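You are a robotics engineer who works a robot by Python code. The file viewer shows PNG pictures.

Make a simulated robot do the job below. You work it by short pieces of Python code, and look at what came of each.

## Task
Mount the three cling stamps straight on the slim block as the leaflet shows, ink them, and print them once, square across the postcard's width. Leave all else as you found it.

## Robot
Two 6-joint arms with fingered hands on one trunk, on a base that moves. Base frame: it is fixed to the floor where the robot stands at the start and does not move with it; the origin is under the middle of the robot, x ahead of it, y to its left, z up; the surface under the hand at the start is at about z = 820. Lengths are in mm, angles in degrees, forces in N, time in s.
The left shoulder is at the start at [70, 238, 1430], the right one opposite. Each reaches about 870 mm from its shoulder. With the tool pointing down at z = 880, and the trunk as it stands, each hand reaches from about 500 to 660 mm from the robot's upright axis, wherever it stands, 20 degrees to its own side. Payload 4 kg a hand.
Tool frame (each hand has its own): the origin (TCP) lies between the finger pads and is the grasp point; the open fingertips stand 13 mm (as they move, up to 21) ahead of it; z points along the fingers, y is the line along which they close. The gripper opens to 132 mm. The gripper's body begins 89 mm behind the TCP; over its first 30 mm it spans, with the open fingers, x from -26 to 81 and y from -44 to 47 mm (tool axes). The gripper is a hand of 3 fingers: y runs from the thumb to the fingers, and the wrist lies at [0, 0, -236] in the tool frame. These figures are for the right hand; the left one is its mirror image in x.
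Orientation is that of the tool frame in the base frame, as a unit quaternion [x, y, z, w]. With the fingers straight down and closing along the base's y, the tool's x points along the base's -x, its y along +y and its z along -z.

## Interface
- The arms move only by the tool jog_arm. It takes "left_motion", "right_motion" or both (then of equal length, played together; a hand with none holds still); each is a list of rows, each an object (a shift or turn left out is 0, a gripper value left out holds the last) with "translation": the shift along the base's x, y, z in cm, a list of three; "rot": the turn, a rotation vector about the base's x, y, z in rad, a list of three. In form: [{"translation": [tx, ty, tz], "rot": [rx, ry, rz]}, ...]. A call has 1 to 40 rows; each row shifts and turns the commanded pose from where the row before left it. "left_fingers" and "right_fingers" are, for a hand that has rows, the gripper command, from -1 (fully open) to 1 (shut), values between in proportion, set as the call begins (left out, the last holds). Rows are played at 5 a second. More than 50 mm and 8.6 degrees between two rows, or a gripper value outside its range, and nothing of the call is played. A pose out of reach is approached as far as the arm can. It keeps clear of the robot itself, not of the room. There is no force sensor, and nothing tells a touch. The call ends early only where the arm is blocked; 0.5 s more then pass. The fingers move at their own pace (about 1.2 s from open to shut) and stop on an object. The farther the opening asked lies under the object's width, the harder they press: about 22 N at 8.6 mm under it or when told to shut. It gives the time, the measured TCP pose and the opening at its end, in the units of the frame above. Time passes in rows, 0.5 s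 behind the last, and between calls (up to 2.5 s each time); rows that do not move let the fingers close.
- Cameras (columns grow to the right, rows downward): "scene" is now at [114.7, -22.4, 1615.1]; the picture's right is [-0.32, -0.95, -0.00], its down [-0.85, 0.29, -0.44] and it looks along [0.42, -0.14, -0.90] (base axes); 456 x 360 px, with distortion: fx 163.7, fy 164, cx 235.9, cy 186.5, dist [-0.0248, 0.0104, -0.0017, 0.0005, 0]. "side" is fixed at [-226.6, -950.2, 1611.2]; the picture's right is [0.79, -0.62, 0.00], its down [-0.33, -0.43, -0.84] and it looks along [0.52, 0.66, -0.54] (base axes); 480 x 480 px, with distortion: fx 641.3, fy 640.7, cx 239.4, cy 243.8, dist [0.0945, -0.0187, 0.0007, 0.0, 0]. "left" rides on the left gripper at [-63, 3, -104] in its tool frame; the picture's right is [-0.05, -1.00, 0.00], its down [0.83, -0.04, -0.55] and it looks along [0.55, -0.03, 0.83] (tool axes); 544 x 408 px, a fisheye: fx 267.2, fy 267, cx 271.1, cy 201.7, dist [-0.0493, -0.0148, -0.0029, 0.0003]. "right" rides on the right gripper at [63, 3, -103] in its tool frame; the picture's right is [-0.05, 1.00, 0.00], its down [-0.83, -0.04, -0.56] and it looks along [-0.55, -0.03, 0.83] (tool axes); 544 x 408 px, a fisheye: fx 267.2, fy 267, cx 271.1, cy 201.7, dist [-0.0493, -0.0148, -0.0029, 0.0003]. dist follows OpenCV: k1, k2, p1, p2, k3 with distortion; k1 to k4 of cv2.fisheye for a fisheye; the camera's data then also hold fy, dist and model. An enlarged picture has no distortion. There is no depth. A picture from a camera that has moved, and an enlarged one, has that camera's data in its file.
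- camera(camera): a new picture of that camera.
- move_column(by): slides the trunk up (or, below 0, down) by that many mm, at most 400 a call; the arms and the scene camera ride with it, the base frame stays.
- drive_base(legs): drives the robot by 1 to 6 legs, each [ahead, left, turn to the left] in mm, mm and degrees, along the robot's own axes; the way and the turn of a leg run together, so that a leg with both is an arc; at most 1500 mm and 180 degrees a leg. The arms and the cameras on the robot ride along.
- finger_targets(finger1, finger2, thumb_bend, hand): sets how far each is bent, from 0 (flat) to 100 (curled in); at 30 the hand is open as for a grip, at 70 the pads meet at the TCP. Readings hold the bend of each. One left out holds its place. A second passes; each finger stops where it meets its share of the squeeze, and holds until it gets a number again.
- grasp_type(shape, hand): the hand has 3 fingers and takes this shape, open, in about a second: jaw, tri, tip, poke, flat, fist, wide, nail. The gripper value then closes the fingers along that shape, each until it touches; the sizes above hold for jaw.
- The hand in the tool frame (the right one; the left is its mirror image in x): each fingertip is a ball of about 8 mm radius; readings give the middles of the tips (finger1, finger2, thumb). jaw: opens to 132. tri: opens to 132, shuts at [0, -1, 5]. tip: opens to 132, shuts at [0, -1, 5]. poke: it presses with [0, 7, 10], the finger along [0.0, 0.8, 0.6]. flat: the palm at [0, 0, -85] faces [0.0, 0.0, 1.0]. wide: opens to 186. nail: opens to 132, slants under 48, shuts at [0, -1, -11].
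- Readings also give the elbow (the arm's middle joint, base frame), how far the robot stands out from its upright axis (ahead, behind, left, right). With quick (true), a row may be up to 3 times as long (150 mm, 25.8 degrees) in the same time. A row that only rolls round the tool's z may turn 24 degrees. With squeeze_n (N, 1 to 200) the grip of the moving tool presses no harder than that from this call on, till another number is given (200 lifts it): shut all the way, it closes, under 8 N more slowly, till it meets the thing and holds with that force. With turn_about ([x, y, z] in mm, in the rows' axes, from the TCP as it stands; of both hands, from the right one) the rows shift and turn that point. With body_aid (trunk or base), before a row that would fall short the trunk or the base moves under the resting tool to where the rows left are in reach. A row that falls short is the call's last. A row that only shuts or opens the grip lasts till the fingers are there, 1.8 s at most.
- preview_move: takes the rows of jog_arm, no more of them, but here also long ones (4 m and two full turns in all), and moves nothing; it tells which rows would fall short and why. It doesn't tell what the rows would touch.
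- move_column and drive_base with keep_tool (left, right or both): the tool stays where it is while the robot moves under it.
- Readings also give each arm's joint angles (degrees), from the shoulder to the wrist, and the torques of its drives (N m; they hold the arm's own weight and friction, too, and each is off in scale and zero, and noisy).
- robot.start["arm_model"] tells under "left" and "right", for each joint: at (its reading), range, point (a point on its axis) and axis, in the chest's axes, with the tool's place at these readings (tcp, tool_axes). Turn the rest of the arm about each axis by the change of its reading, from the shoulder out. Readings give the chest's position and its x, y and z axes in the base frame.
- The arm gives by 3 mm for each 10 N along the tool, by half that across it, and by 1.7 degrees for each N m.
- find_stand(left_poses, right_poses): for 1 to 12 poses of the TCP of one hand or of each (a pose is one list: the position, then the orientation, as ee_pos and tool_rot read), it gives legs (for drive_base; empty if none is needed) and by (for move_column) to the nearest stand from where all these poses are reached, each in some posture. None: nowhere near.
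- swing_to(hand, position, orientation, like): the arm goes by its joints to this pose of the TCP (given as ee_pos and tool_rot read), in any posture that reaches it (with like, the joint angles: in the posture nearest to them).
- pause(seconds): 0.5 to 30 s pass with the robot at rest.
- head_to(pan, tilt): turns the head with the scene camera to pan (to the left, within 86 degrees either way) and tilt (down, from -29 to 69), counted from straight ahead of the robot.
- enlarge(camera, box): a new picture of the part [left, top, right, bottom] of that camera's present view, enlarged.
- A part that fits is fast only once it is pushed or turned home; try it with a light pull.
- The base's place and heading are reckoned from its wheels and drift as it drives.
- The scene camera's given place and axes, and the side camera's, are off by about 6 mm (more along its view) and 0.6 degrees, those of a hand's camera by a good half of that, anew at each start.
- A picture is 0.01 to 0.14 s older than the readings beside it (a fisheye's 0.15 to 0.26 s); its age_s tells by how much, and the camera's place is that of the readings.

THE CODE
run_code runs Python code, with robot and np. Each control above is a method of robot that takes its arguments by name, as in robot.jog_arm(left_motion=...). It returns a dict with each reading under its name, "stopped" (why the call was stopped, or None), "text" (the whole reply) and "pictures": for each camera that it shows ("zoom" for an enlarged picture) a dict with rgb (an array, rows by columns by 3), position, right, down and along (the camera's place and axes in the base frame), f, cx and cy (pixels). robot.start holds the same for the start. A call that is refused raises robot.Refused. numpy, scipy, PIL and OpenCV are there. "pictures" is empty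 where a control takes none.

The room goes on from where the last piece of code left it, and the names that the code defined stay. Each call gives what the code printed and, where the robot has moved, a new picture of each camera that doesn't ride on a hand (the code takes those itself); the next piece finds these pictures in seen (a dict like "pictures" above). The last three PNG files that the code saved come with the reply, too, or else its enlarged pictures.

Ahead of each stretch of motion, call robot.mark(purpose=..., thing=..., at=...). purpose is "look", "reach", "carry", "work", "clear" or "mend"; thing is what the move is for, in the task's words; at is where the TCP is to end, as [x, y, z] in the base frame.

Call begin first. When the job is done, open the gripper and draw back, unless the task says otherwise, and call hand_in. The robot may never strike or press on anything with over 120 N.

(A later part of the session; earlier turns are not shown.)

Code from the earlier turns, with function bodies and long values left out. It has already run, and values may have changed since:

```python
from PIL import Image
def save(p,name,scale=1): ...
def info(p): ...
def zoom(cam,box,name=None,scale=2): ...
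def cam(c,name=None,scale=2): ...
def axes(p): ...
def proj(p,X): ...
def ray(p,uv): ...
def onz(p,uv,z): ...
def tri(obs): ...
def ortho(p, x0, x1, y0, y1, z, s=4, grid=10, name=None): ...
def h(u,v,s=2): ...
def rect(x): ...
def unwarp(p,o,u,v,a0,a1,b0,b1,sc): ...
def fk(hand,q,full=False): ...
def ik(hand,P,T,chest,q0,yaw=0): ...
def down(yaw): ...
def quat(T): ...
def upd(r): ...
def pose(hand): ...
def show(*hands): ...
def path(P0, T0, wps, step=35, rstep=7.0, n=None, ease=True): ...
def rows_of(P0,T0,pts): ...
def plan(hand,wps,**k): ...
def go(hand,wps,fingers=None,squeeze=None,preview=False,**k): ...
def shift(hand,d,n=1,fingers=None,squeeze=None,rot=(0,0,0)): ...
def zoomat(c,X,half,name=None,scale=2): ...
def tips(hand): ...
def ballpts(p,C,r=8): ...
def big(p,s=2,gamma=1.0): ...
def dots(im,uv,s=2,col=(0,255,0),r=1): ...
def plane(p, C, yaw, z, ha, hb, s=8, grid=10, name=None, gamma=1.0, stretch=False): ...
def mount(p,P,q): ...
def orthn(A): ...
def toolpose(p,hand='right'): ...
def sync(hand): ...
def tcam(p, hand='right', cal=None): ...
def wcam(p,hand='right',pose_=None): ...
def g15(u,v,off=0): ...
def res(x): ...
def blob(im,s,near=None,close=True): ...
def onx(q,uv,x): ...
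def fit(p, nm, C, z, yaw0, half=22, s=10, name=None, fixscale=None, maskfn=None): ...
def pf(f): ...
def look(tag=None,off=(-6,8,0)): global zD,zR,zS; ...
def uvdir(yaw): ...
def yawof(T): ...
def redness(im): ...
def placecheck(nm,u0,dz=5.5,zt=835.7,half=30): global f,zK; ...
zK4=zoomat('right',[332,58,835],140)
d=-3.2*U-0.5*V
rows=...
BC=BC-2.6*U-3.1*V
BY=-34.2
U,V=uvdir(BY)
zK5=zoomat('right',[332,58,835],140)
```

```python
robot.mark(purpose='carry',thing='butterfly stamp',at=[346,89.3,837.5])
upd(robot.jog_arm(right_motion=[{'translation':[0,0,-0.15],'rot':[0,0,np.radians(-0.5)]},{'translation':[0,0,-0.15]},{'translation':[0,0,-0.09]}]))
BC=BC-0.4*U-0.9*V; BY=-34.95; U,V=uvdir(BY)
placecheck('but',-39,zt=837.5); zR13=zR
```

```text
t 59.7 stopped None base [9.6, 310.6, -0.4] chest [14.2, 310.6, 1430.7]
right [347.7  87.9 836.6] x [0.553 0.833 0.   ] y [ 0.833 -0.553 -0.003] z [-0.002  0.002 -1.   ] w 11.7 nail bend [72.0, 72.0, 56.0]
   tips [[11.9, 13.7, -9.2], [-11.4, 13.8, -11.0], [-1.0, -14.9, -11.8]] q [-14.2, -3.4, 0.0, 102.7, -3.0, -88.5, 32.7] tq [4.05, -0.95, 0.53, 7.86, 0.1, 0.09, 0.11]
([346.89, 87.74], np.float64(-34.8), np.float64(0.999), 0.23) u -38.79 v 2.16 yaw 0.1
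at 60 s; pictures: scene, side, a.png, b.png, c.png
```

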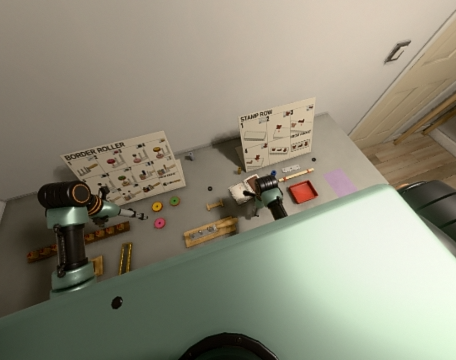

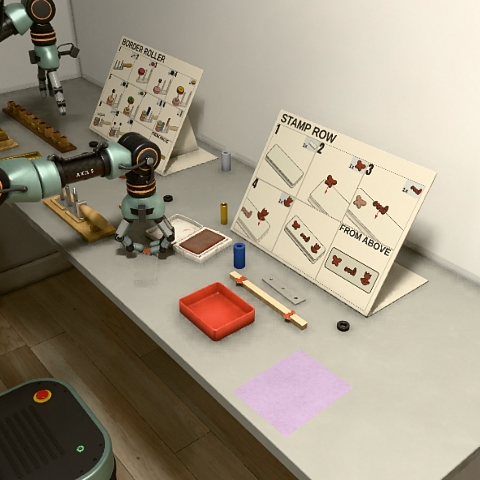

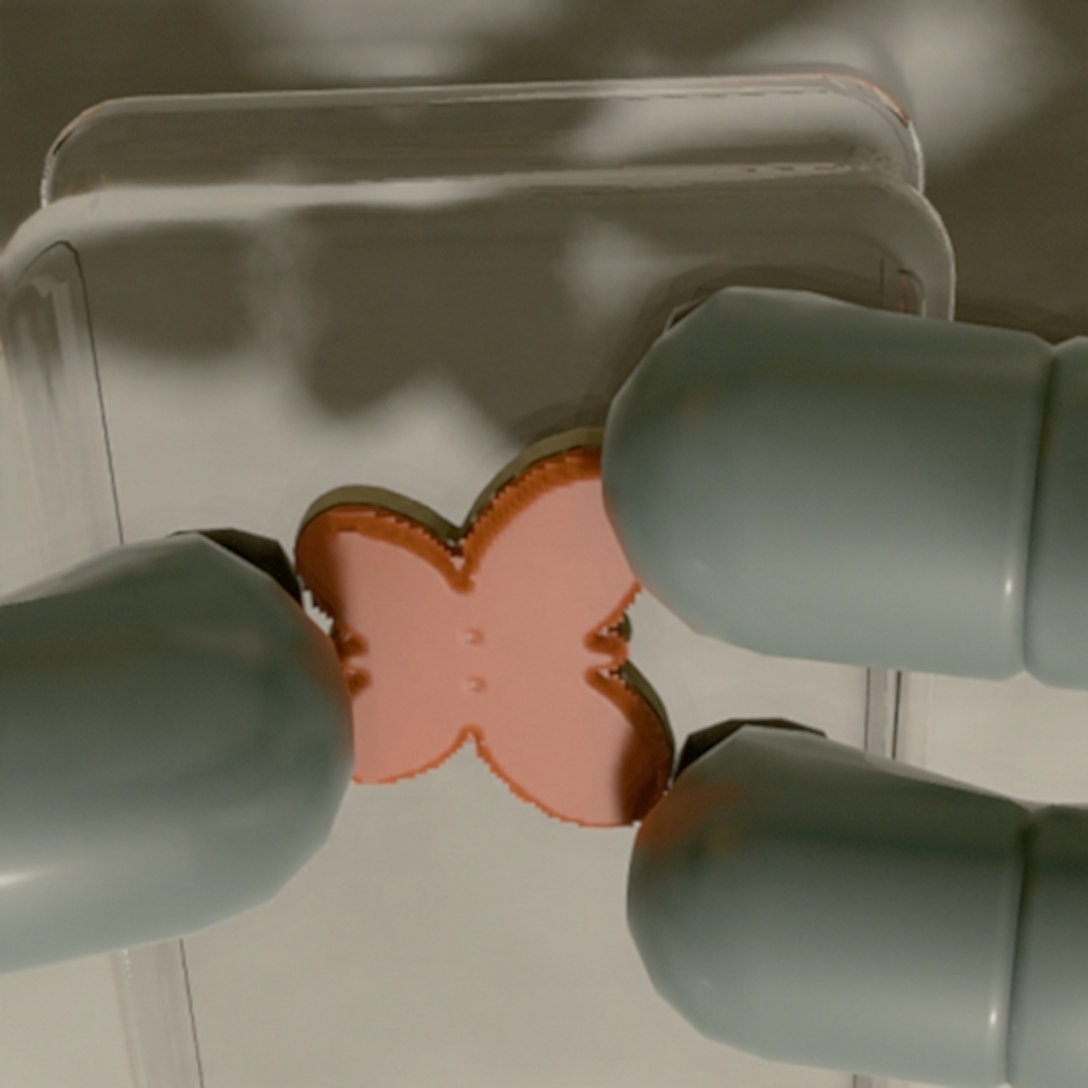

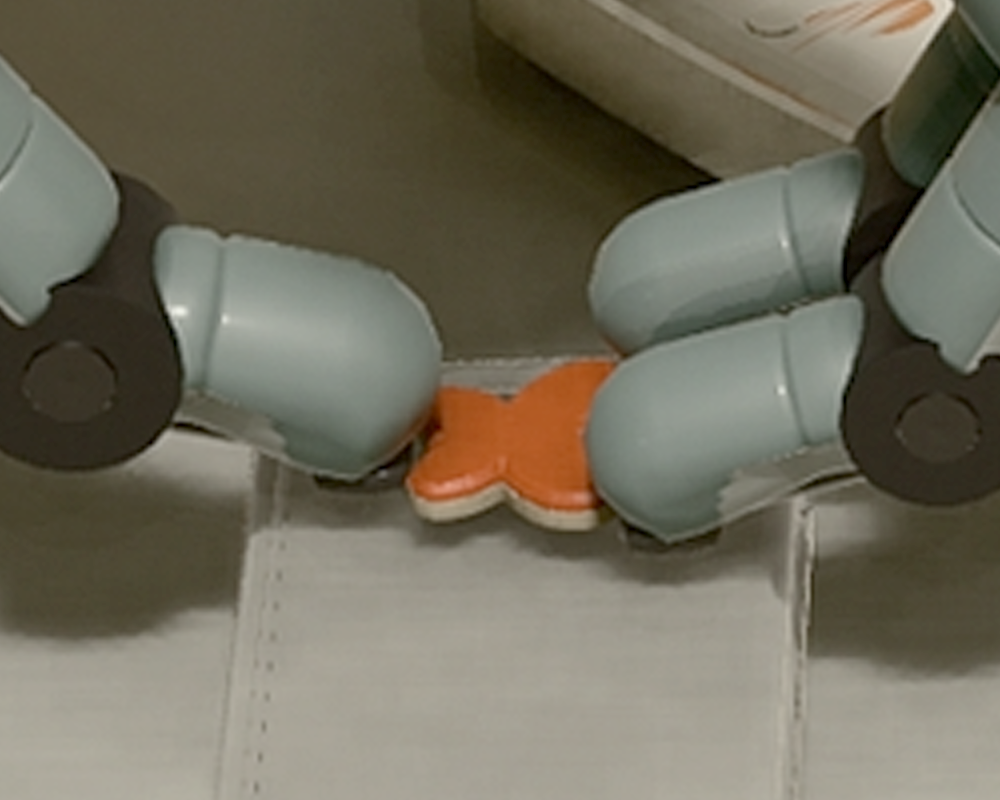

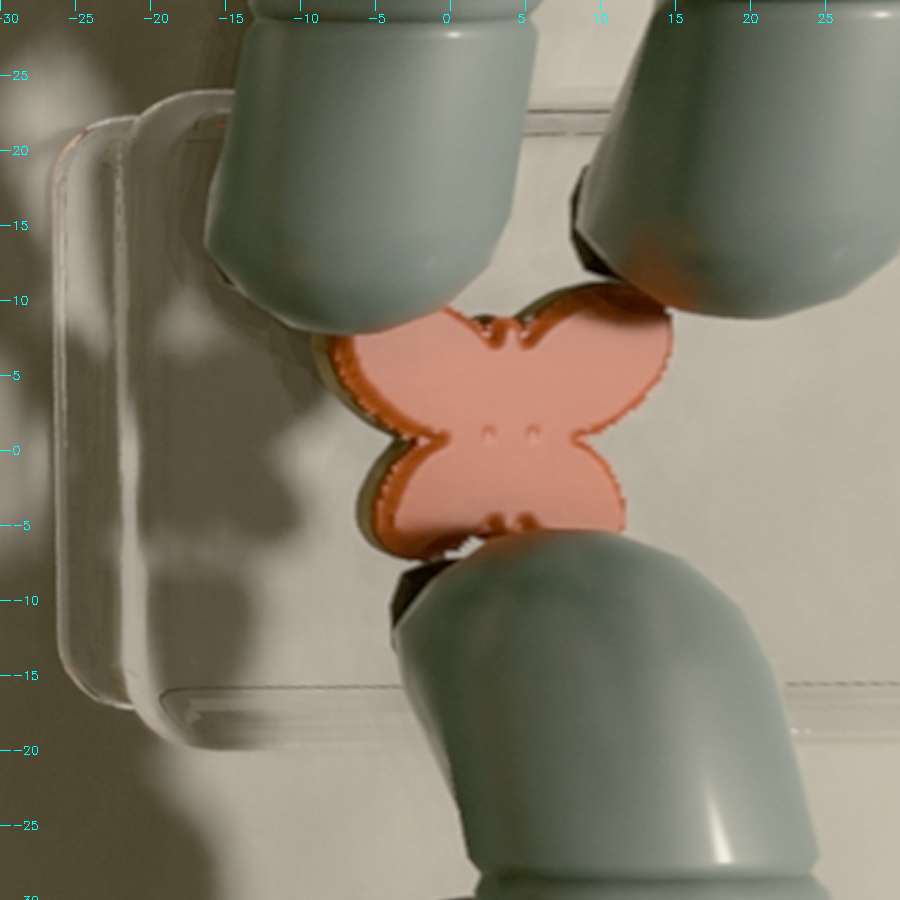

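```python
zK6=zoomat('right',[332,58,835],140)
def lvl(p,hand='right'):
    # camera in a frame centred on the TCP, axes as the base's
    P,T=toolpose(p,hand); return wcam(p,hand,(np.zeros(3),T))
a=plane(lvl(zK4),[0,0]+39*uvdir(-32.8)[0],-32.8,1.3,72,30,s=10,grid=5,stretch=True)
b=plane(lvl(zK6),[0,0]+39*U,BY,1.3,72,30,s=10,grid=5,stretch=True)
Image.fromarray(np.vstack([a,b])).save('a.png')
```

```text
at 60 s; pictures: a.png
```

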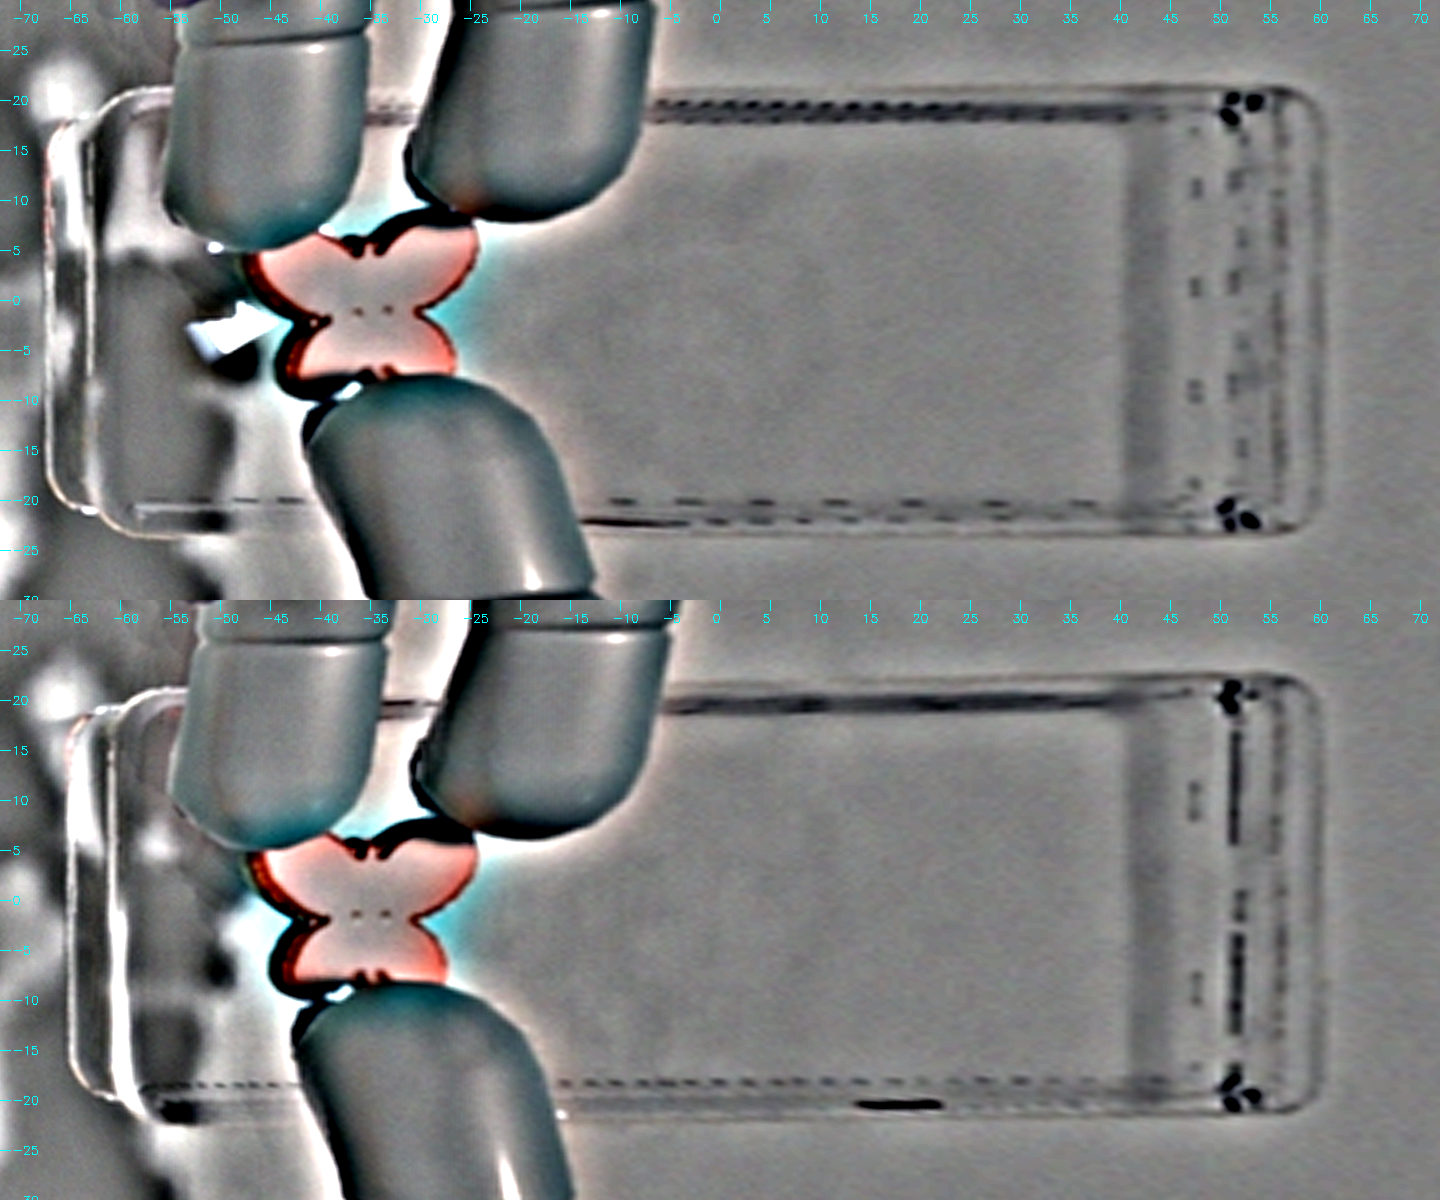

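```python
shift('right',[0,0,-1.9],2)
shift('right',[0,0,0],1,fingers=0.68)
BY=-34.3; U,V=uvdir(BY)
look(); P,T=pose('right')
zK7=zoomat('right',[332,58,835],140)
plane(lvl(zK7),[0,0]+39*U,BY,1.3,72,30,s=10,grid=5,stretch=True,name='c.png')
f=fit(lvl(zR),'but',[0,0],4.6,BY); print(pf(f),'u',round(f['c']@U-39,2),'v',round(f['c']@V,2),'yaw',round(f['yaw']-BY,1))
```

```text
t 60.5 stopped None base [9.6, 310.6, -0.4] chest [14.1, 310.6, 1430.7]
right [346.6  89.  836.4] x [0.554 0.833 0.004] y [ 0.833 -0.554 -0.003] z [-0.     0.004 -1.   ] w 11.7 nail bend [72.0, 72.0, 56.0]
   tips [[11.9, 13.7, -9.2], [-11.4, 13.8, -11.0], [-1.0, -14.9, -11.8]] q [-14.3, -3.4, 0.0, 102.5, -3.0, -88.2, 32.6] tq [3.82, -1.56, 0.93, 7.4, -0.03, 0.02, 0.11]
t 61.5 stopped None base [9.6, 310.6, -0.4] chest [14.1, 310.6, 1430.7]
right [346.5  89.2 836.3] x [0.554 0.833 0.003] y [ 0.833 -0.554 -0.005] z [-0.003  0.005 -1.   ] w 19.5 nail bend [69.0, 70.0, 53.0]
   tips [[11.9, 19.2, -10.0], [-11.9, 18.0, -10.8], [-0.2, -18.9, -11.2]] q [-14.3, -3.4, 0.0, 102.5, -3.0, -88.2, 32.6] tq [3.82, -1.11, 1.27, 7.91, 0.03, -0.05, 0.05]
t 61.5 stopped None base [9.6, 310.6, -0.4] chest [14.1, 310.6, 1430.7]
right [346.7  88.7 836.6] x [0.554 0.833 0.   ] y [ 0.833 -0.554 -0.004] z [-0.003  0.003 -1.   ] w 19.5 nail bend [69.0, 70.0, 53.0]
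   tips [[11.9, 19.2, -10.0], [-11.9, 18.0, -10.8], [-0.2, -18.9, -11.2]] q [-14.3, -3.4, 0.0, 102.5, -3.0, -88.2, 32.6] tq [3.82, -1.11, 1.27, 7.91, 0.03, -0.05, 0.05]
([-1.14, -0.5], np.float64(-34.4), np.float64(0.993), 0.14) u -37.94 v -0.67 yaw -0.1
at 62 s; pictures: scene, side, a.png, b.png, c.png
```

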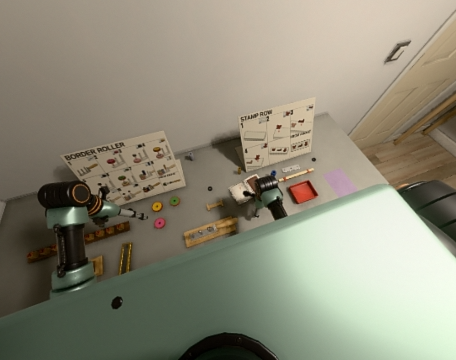

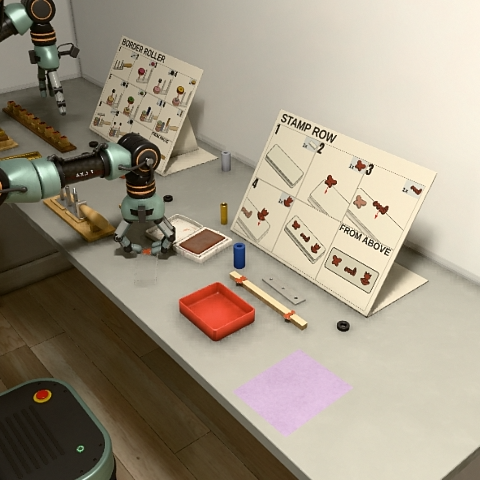

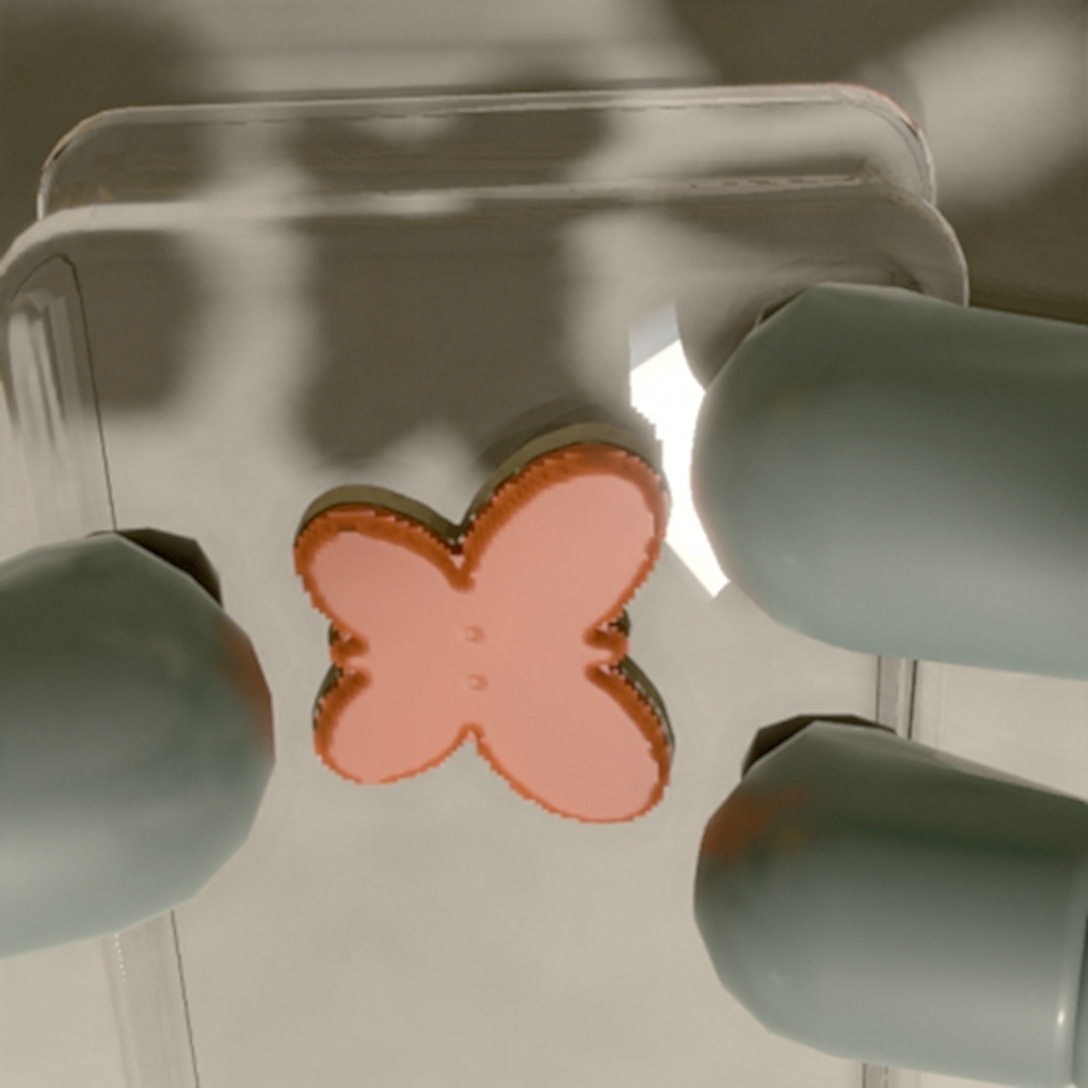

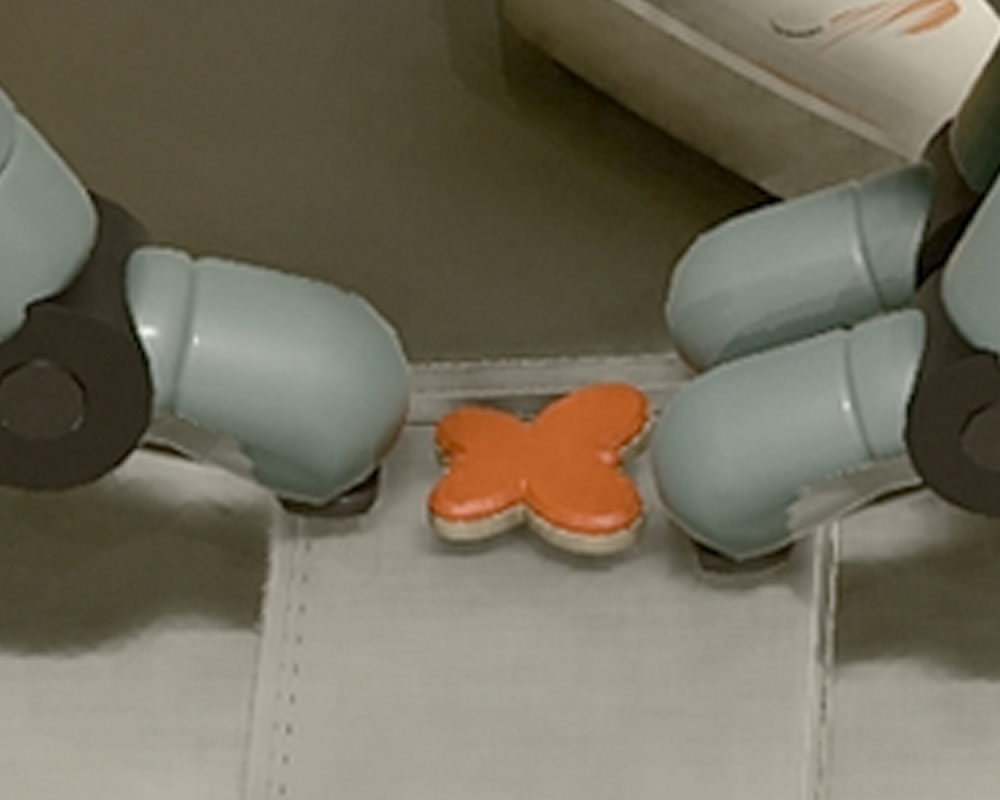

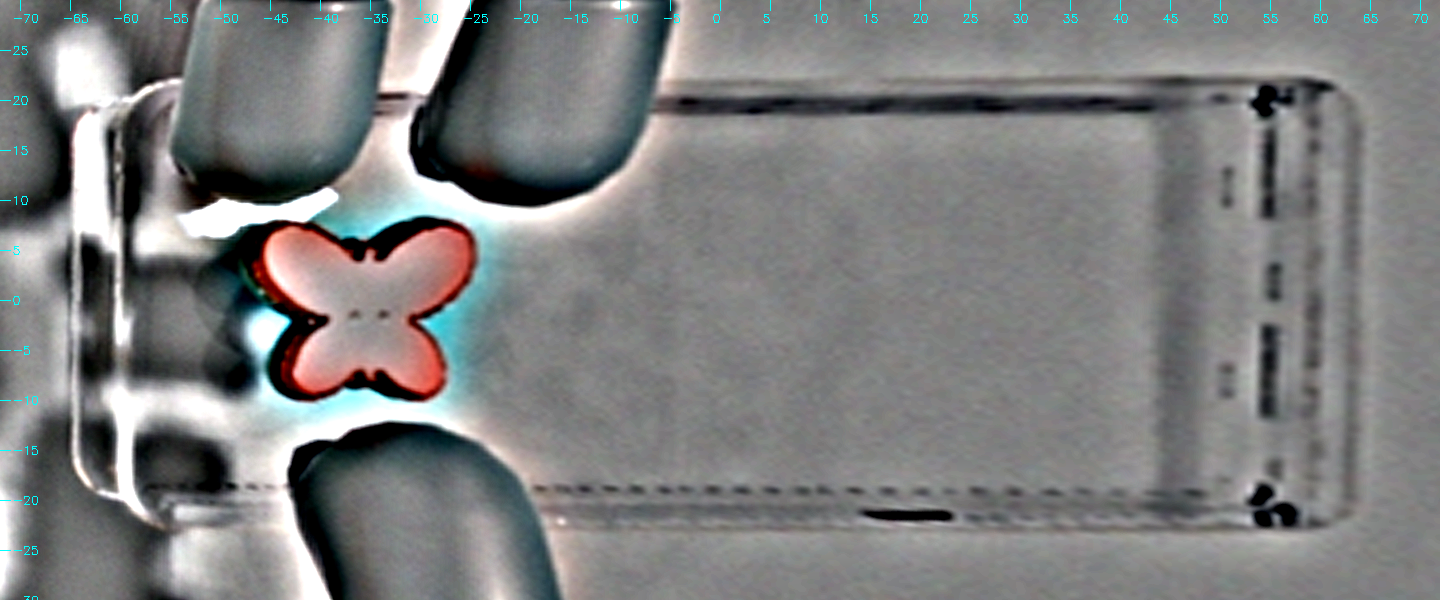

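```python
P,T=pose('right')
robot.mark(purpose='work',thing='butterfly stamp',at=[P[0]+3*V[0],P[1]+3*V[1],P[2]+2])
shift('right',[0,0,6],1)
d=3.0*V+0.8*U
upd(robot.jog_arm(right_motion=[{'translation':[d[0]/10,d[1]/10,0]},{}],right_fingers=0.97,squeeze_n=22)); show('right')
look()
```

```text
t 62.2 stopped None base [9.6, 310.6, -0.4] chest [14.0, 310.7, 1430.7]
right [344.5  90.2 842.8] x [0.554 0.833 0.004] y [ 0.833 -0.554 -0.003] z [-0.     0.004 -1.   ] w 19.9 nail bend [69.0, 70.0, 53.0]
   tips [[11.9, 19.2, -10.0], [-11.9, 18.0, -10.8], [0.5, -19.2, -11.8]] q [-14.5, -3.7, 0.0, 104.0, -3.3, -89.4, 32.5] tq [4.32, -1.41, 0.72, 7.37, -0.01, -0.05, -0.02]
t 63.1 stopped None base [9.6, 310.6, -0.4] chest [14.1, 310.6, 1430.7]
right [348.5  86.5 841.9] x [0.554 0.833 0.004] y [ 0.833 -0.554 -0.003] z [-0.     0.004 -1.   ] w 1.5 nail bend [75.0, 74.0, 60.0]
   tips [[12.4, 7.1, -10.1], [-11.8, 8.5, -10.7], [0.2, -10.8, -11.3]] q [-14.1, -2.9, 0.0, 103.6, -2.5, -89.4, 32.7] tq [4.14, -0.2, 0.99, 7.6, 0.0, -0.02, 0.05]
t 63.1 stopped None base [9.6, 310.6, -0.4] chest [14.1, 310.6, 1430.7]
right [347.6  87.7 843.4] x [0.554 0.833 0.001] y [ 0.833 -0.554 -0.004] z [-0.003  0.003 -1.   ] w 1.5 nail bend [75.0, 74.0, 60.0]
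   tips [[12.4, 7.1, -10.1], [-11.8, 8.5, -10.7], [0.2, -10.8, -11.3]] q [-14.1, -2.9, 0.0, 103.6, -2.5, -89.4, 32.7] tq [4.14, -0.2, 0.99, 7.6, 0.0, -0.02, 0.05]
at 63 s; pictures: scene, side, a.png, b.png
```

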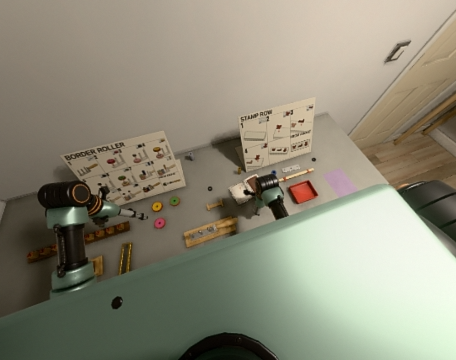

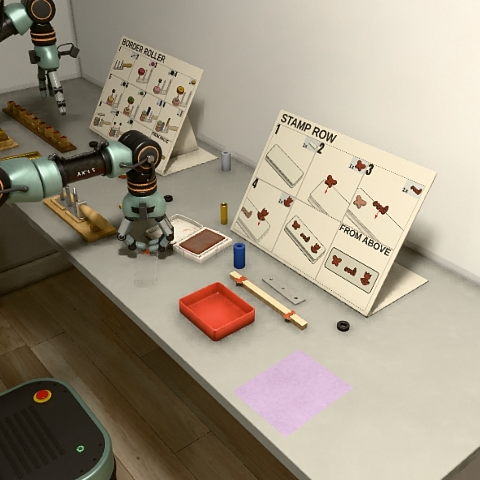

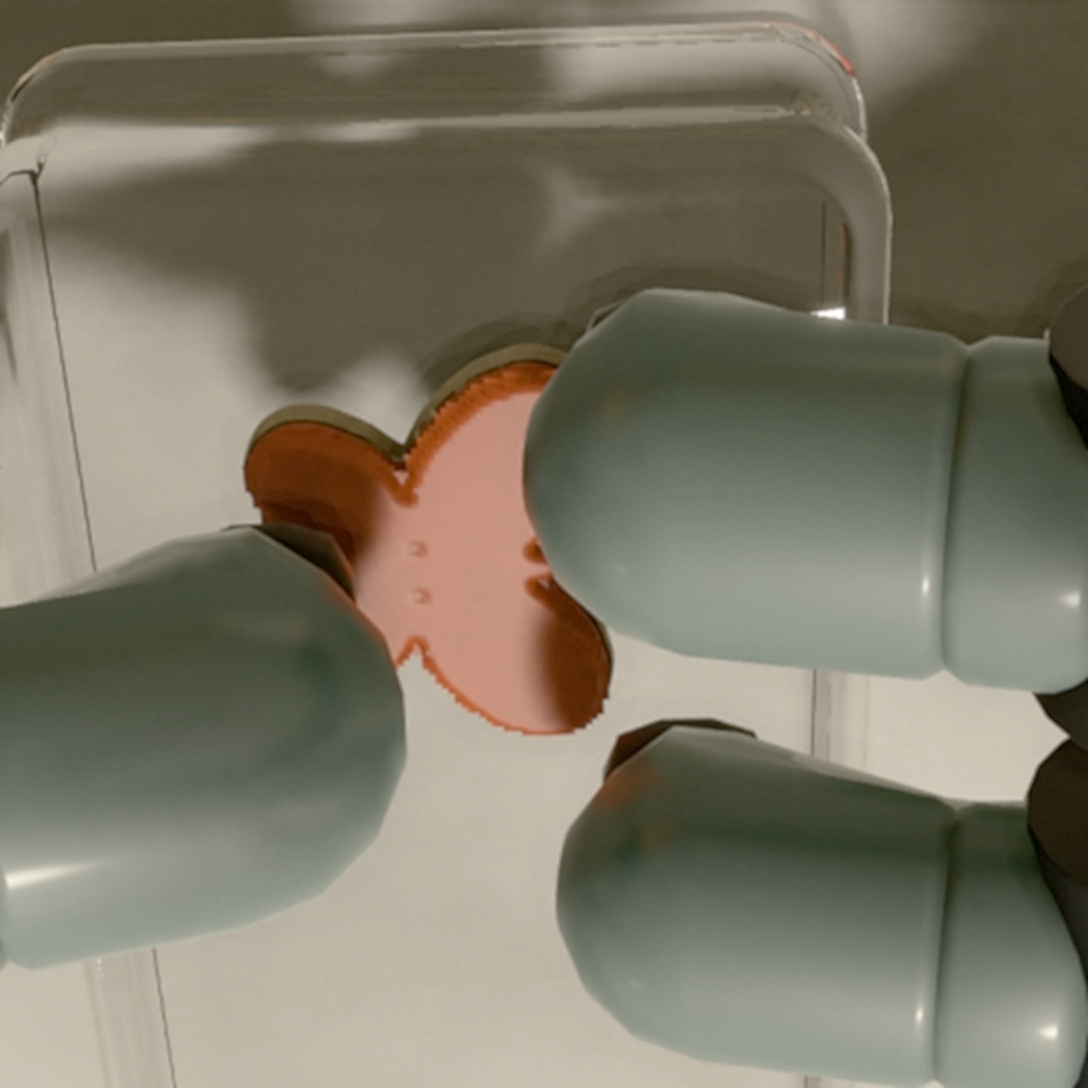

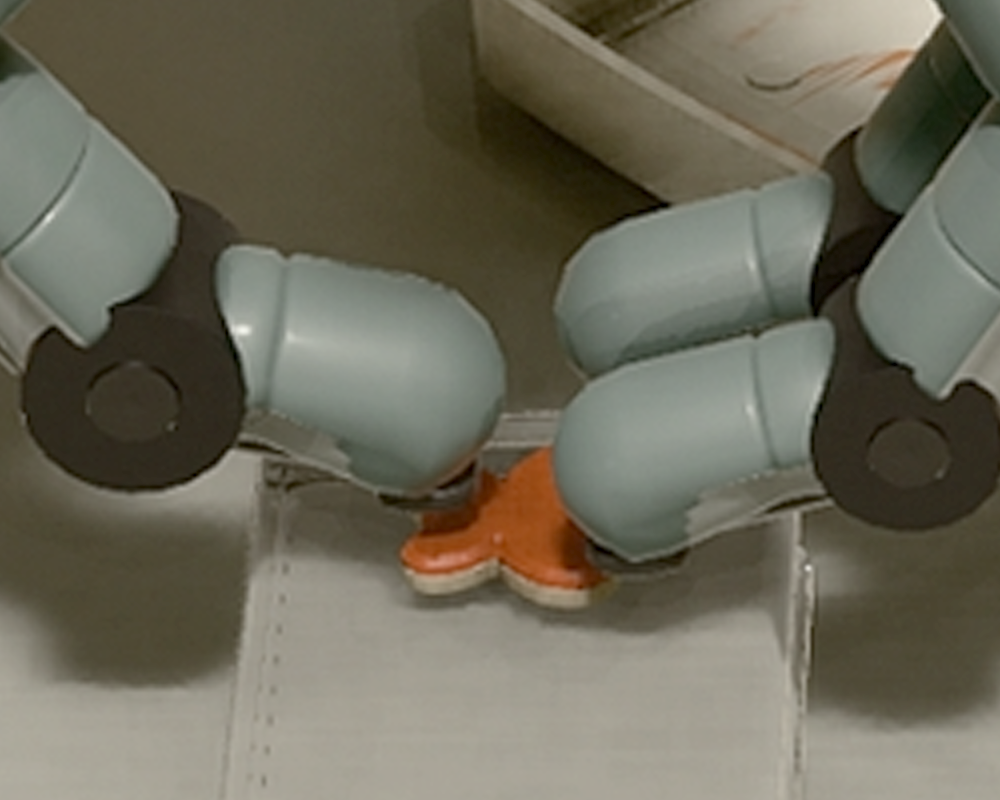

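```python
d=2.2*V
upd(robot.jog_arm(right_motion=[{'translation':[d[0]/10,d[1]/10,-0.1]},{'translation':[0,0,-0.2]},{'translation':[0,0,-0.2]},{'translation':[0,0,-0.2]},{}])); show('right')
look()
```

```text
t 64.2 stopped None base [9.6, 310.6, -0.4] chest [13.7, 310.5, 1430.8]
right [350.5  86.  835.4] x [0.554 0.833 0.004] y [ 0.833 -0.554 -0.003] z [-0.     0.004 -1.   ] w 0.0 nail bend [78.0, 78.0, 90.0]
   tips [[12.5, 0.6, -12.5], [-11.6, 1.0, -13.2], [0.3, -2.9, -15.3]] q [-13.6, -2.6, 0.0, 101.9, -2.2, -88.3, 32.9] tq [3.43, -0.88, 1.26, 6.5, 0.34, 0.07, 0.09]
t 64.2 stopped None base [9.6, 310.6, -0.4] chest [13.7, 310.5, 1430.8]
right [350.8  84.3 835.4] x [0.554 0.833 0.004] y [ 0.833 -0.554 -0.002] z [-0.     0.004 -1.   ] w 0.0 nail bend [78.0, 78.0, 90.0]
   tips [[12.5, 0.6, -12.5], [-11.6, 1.0, -13.2], [0.3, -2.9, -15.3]] q [-13.6, -2.6, 0.0, 101.9, -2.2, -88.3, 32.9] tq [3.43, -0.88, 1.26, 6.5, 0.34, 0.07, 0.09]
at 65 s; pictures: scene, side, a.png, b.png
```

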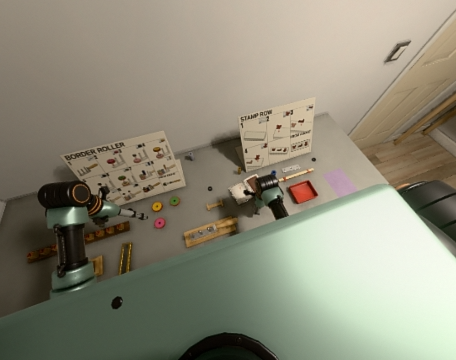

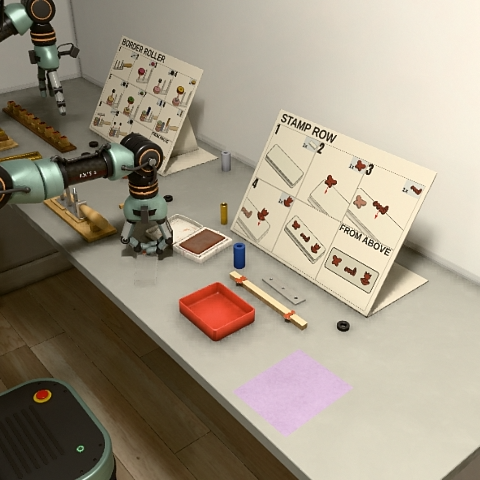

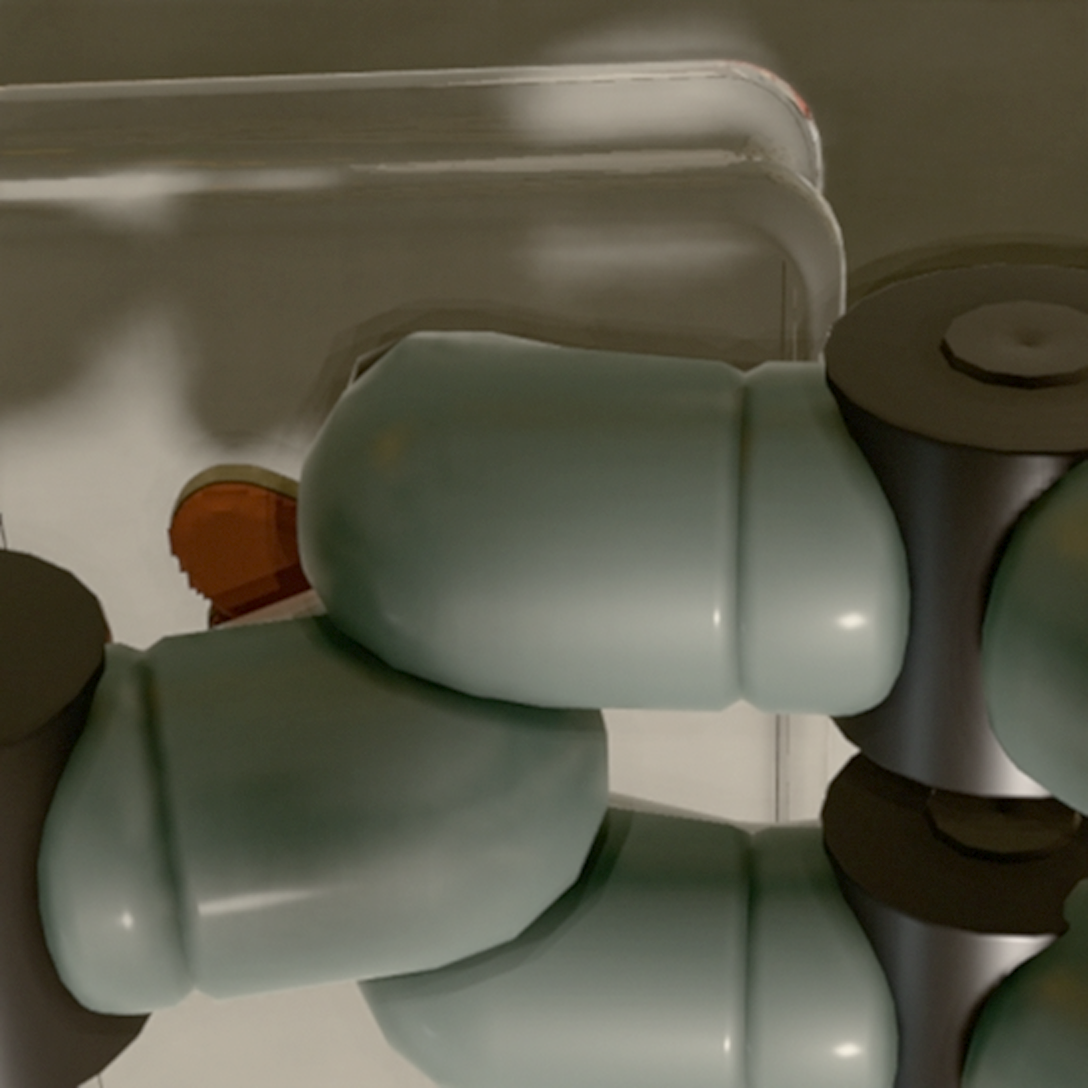

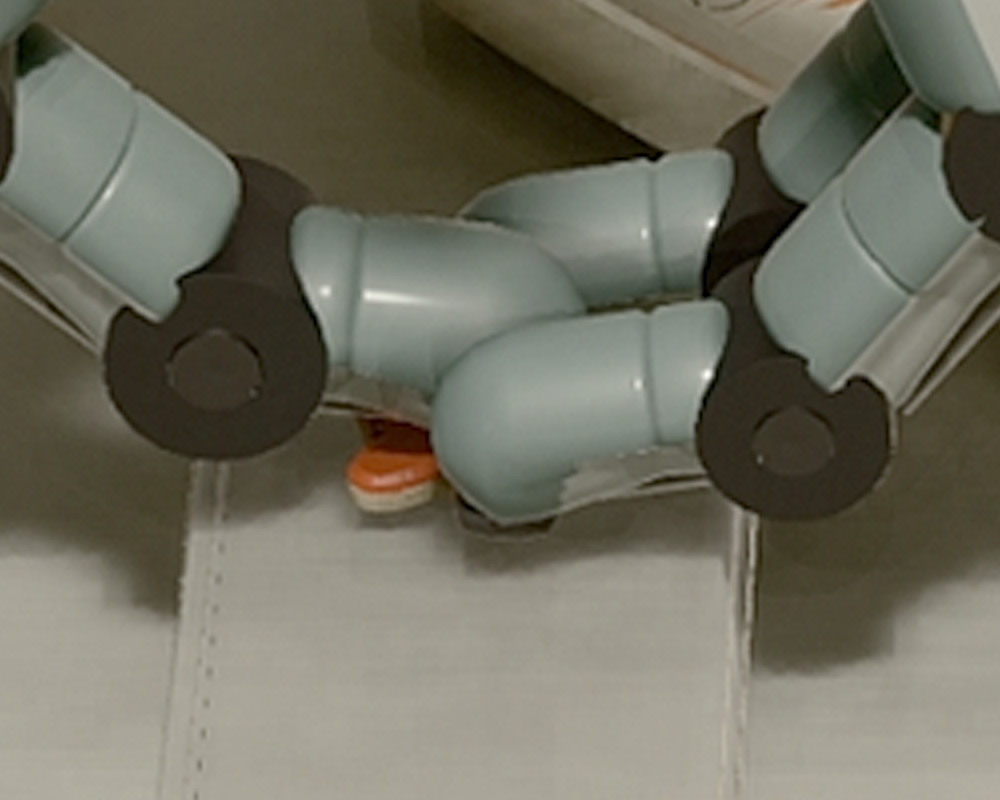

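```python
upd(robot.jog_arm(right_motion=[{'translation':[0,0,-0.15]},{'translation':[0,0,-0.15]},{}])); show('right')
look()
```

```text
t 67.4 stopped None base [9.6, 310.6, -0.4] chest [12.4, 310.6, 1430.5]
right [350.7  84.8 834.5] x [0.554 0.833 0.003] y [ 0.833 -0.554 -0.001] z [ 0.001  0.003 -1.   ] w 0.0 nail bend [78.0, 78.0, 90.0]
   tips [[10.7, 1.7, -14.0], [-11.4, 0.7, -14.0], [0.3, -2.9, -15.3]] q [-13.5, -2.5, 0.0, 101.6, -2.1, -88.0, 32.9] tq [2.14, -0.44, 1.07, 4.4, 0.23, 0.1, 0.01]
t 67.4 stopped None base [9.6, 310.6, -0.4] chest [12.4, 310.6, 1430.5]
right [351.6  83.9 834.8] x [0.554 0.832 0.003] y [ 0.832 -0.554 -0.001] z [ 0.001  0.003 -1.   ] w 0.0 nail bend [78.0, 78.0, 90.0]
   tips [[10.7, 1.7, -14.0], [-11.4, 0.7, -14.0], [0.3, -2.9, -15.3]] q [-13.5, -2.5, 0.0, 101.6, -2.1, -88.0, 32.9] tq [2.14, -0.44, 1.07, 4.4, 0.23, 0.1, 0.01]
at 67 s; pictures: scene, side, a.png, b.png
```

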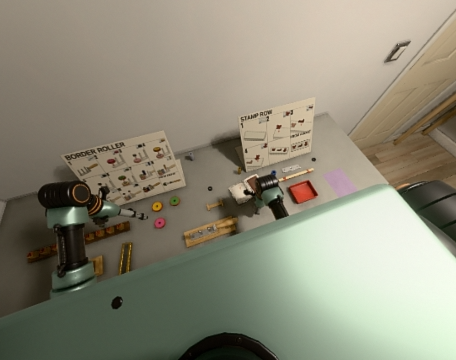

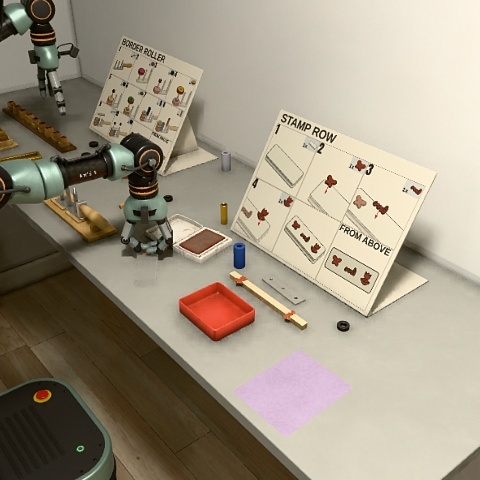

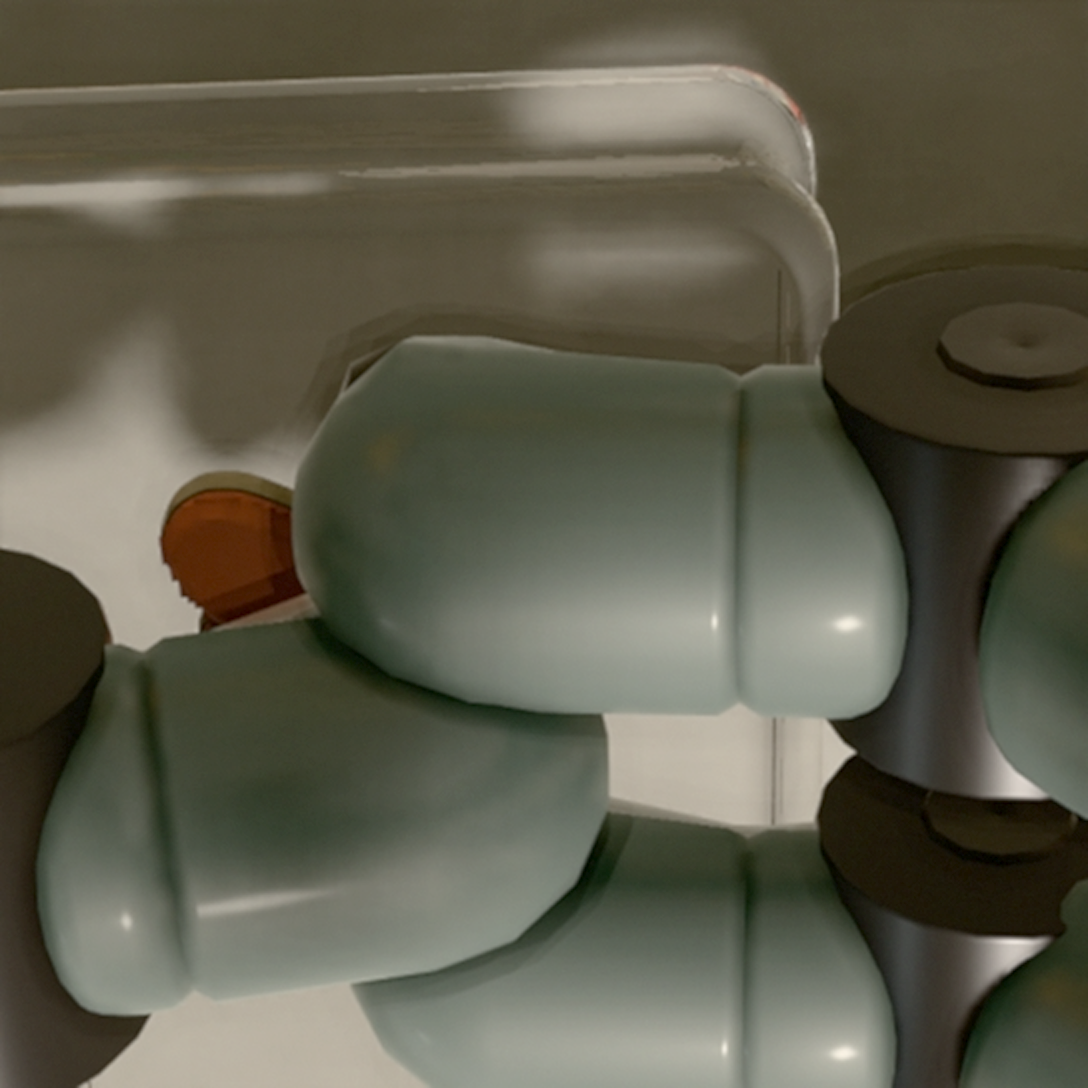

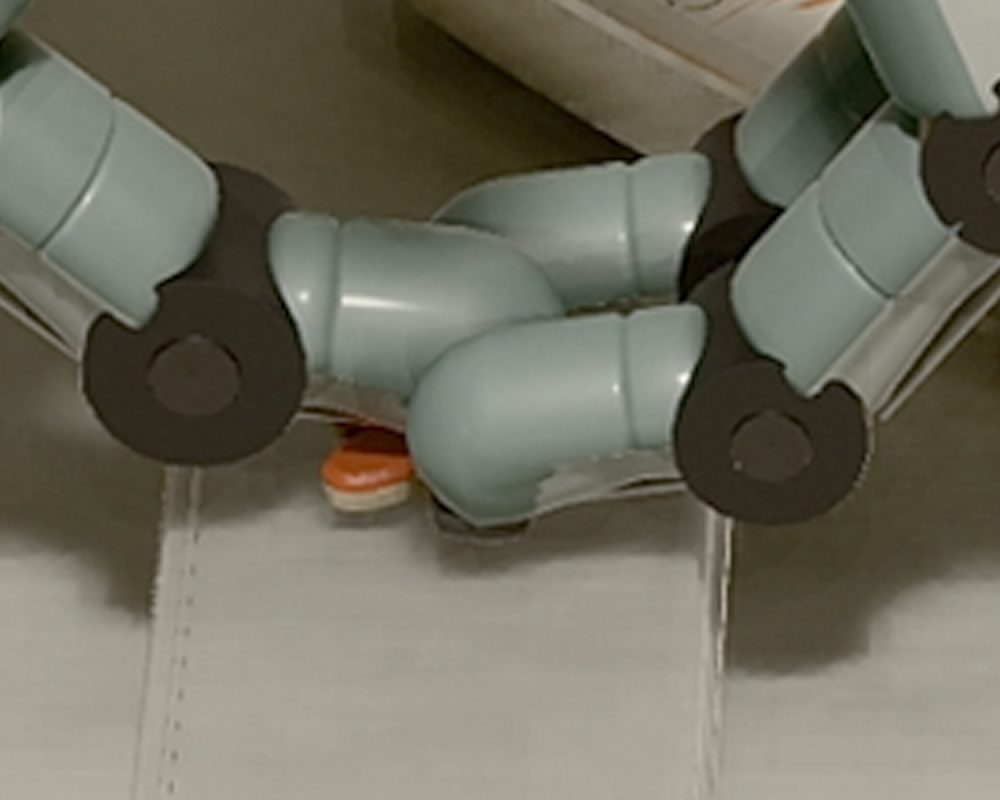

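```python
upd(robot.jog_arm(right_motion=[{'translation':[0,0,0.5]},{'translation':[0,0,0.5]}]))
d=-5.2*V-0.6*U
upd(robot.jog_arm(right_motion=[{'translation':[d[0]/20,d[1]/20,0]},{'translation':[d[0]/20,d[1]/20,0]}],right_fingers=0.68)); 
look(); P,T=pose('right')
zK8=zoomat('right',[332,58,835],140)
plane(lvl(zK8),[0,0]+39*U,BY,-4.7,72,30,s=10,grid=5,stretch=True,name='c.png')
f=fit(lvl(zR),'but',[0,0],-1.4,BY); print(pf(f),'u',round(f['c']@U-39,2),'v',round(f['c']@V,2),'yaw',round(f['yaw']-BY,1))
```

```text
t 69.3 stopped None base [9.6, 310.6, -0.4] chest [14.0, 309.7, 1429.3]
right [346.6  87.7 842.3] x [0.553 0.833 0.002] y [ 0.833 -0.553 -0.003] z [-0.001  0.003 -1.   ] w 17.4 nail bend [70.0, 70.0, 53.0]
   tips [[12.6, 18.1, -10.8], [-12.3, 17.9, -11.0], [-0.2, -18.6, -11.6]] q [-14.5, -3.3, 0.0, 103.7, -2.9, -89.2, 32.6] tq [4.3, -0.89, 0.8, 7.67, 0.01, -0.05, 0.07]
([-1.37, 0.88], np.float64(-34.3), np.float64(0.997), 0.12) u -38.95 v -1.63 yaw -0.0
at 69 s; pictures: scene, side, a.png, b.png, c.png
```

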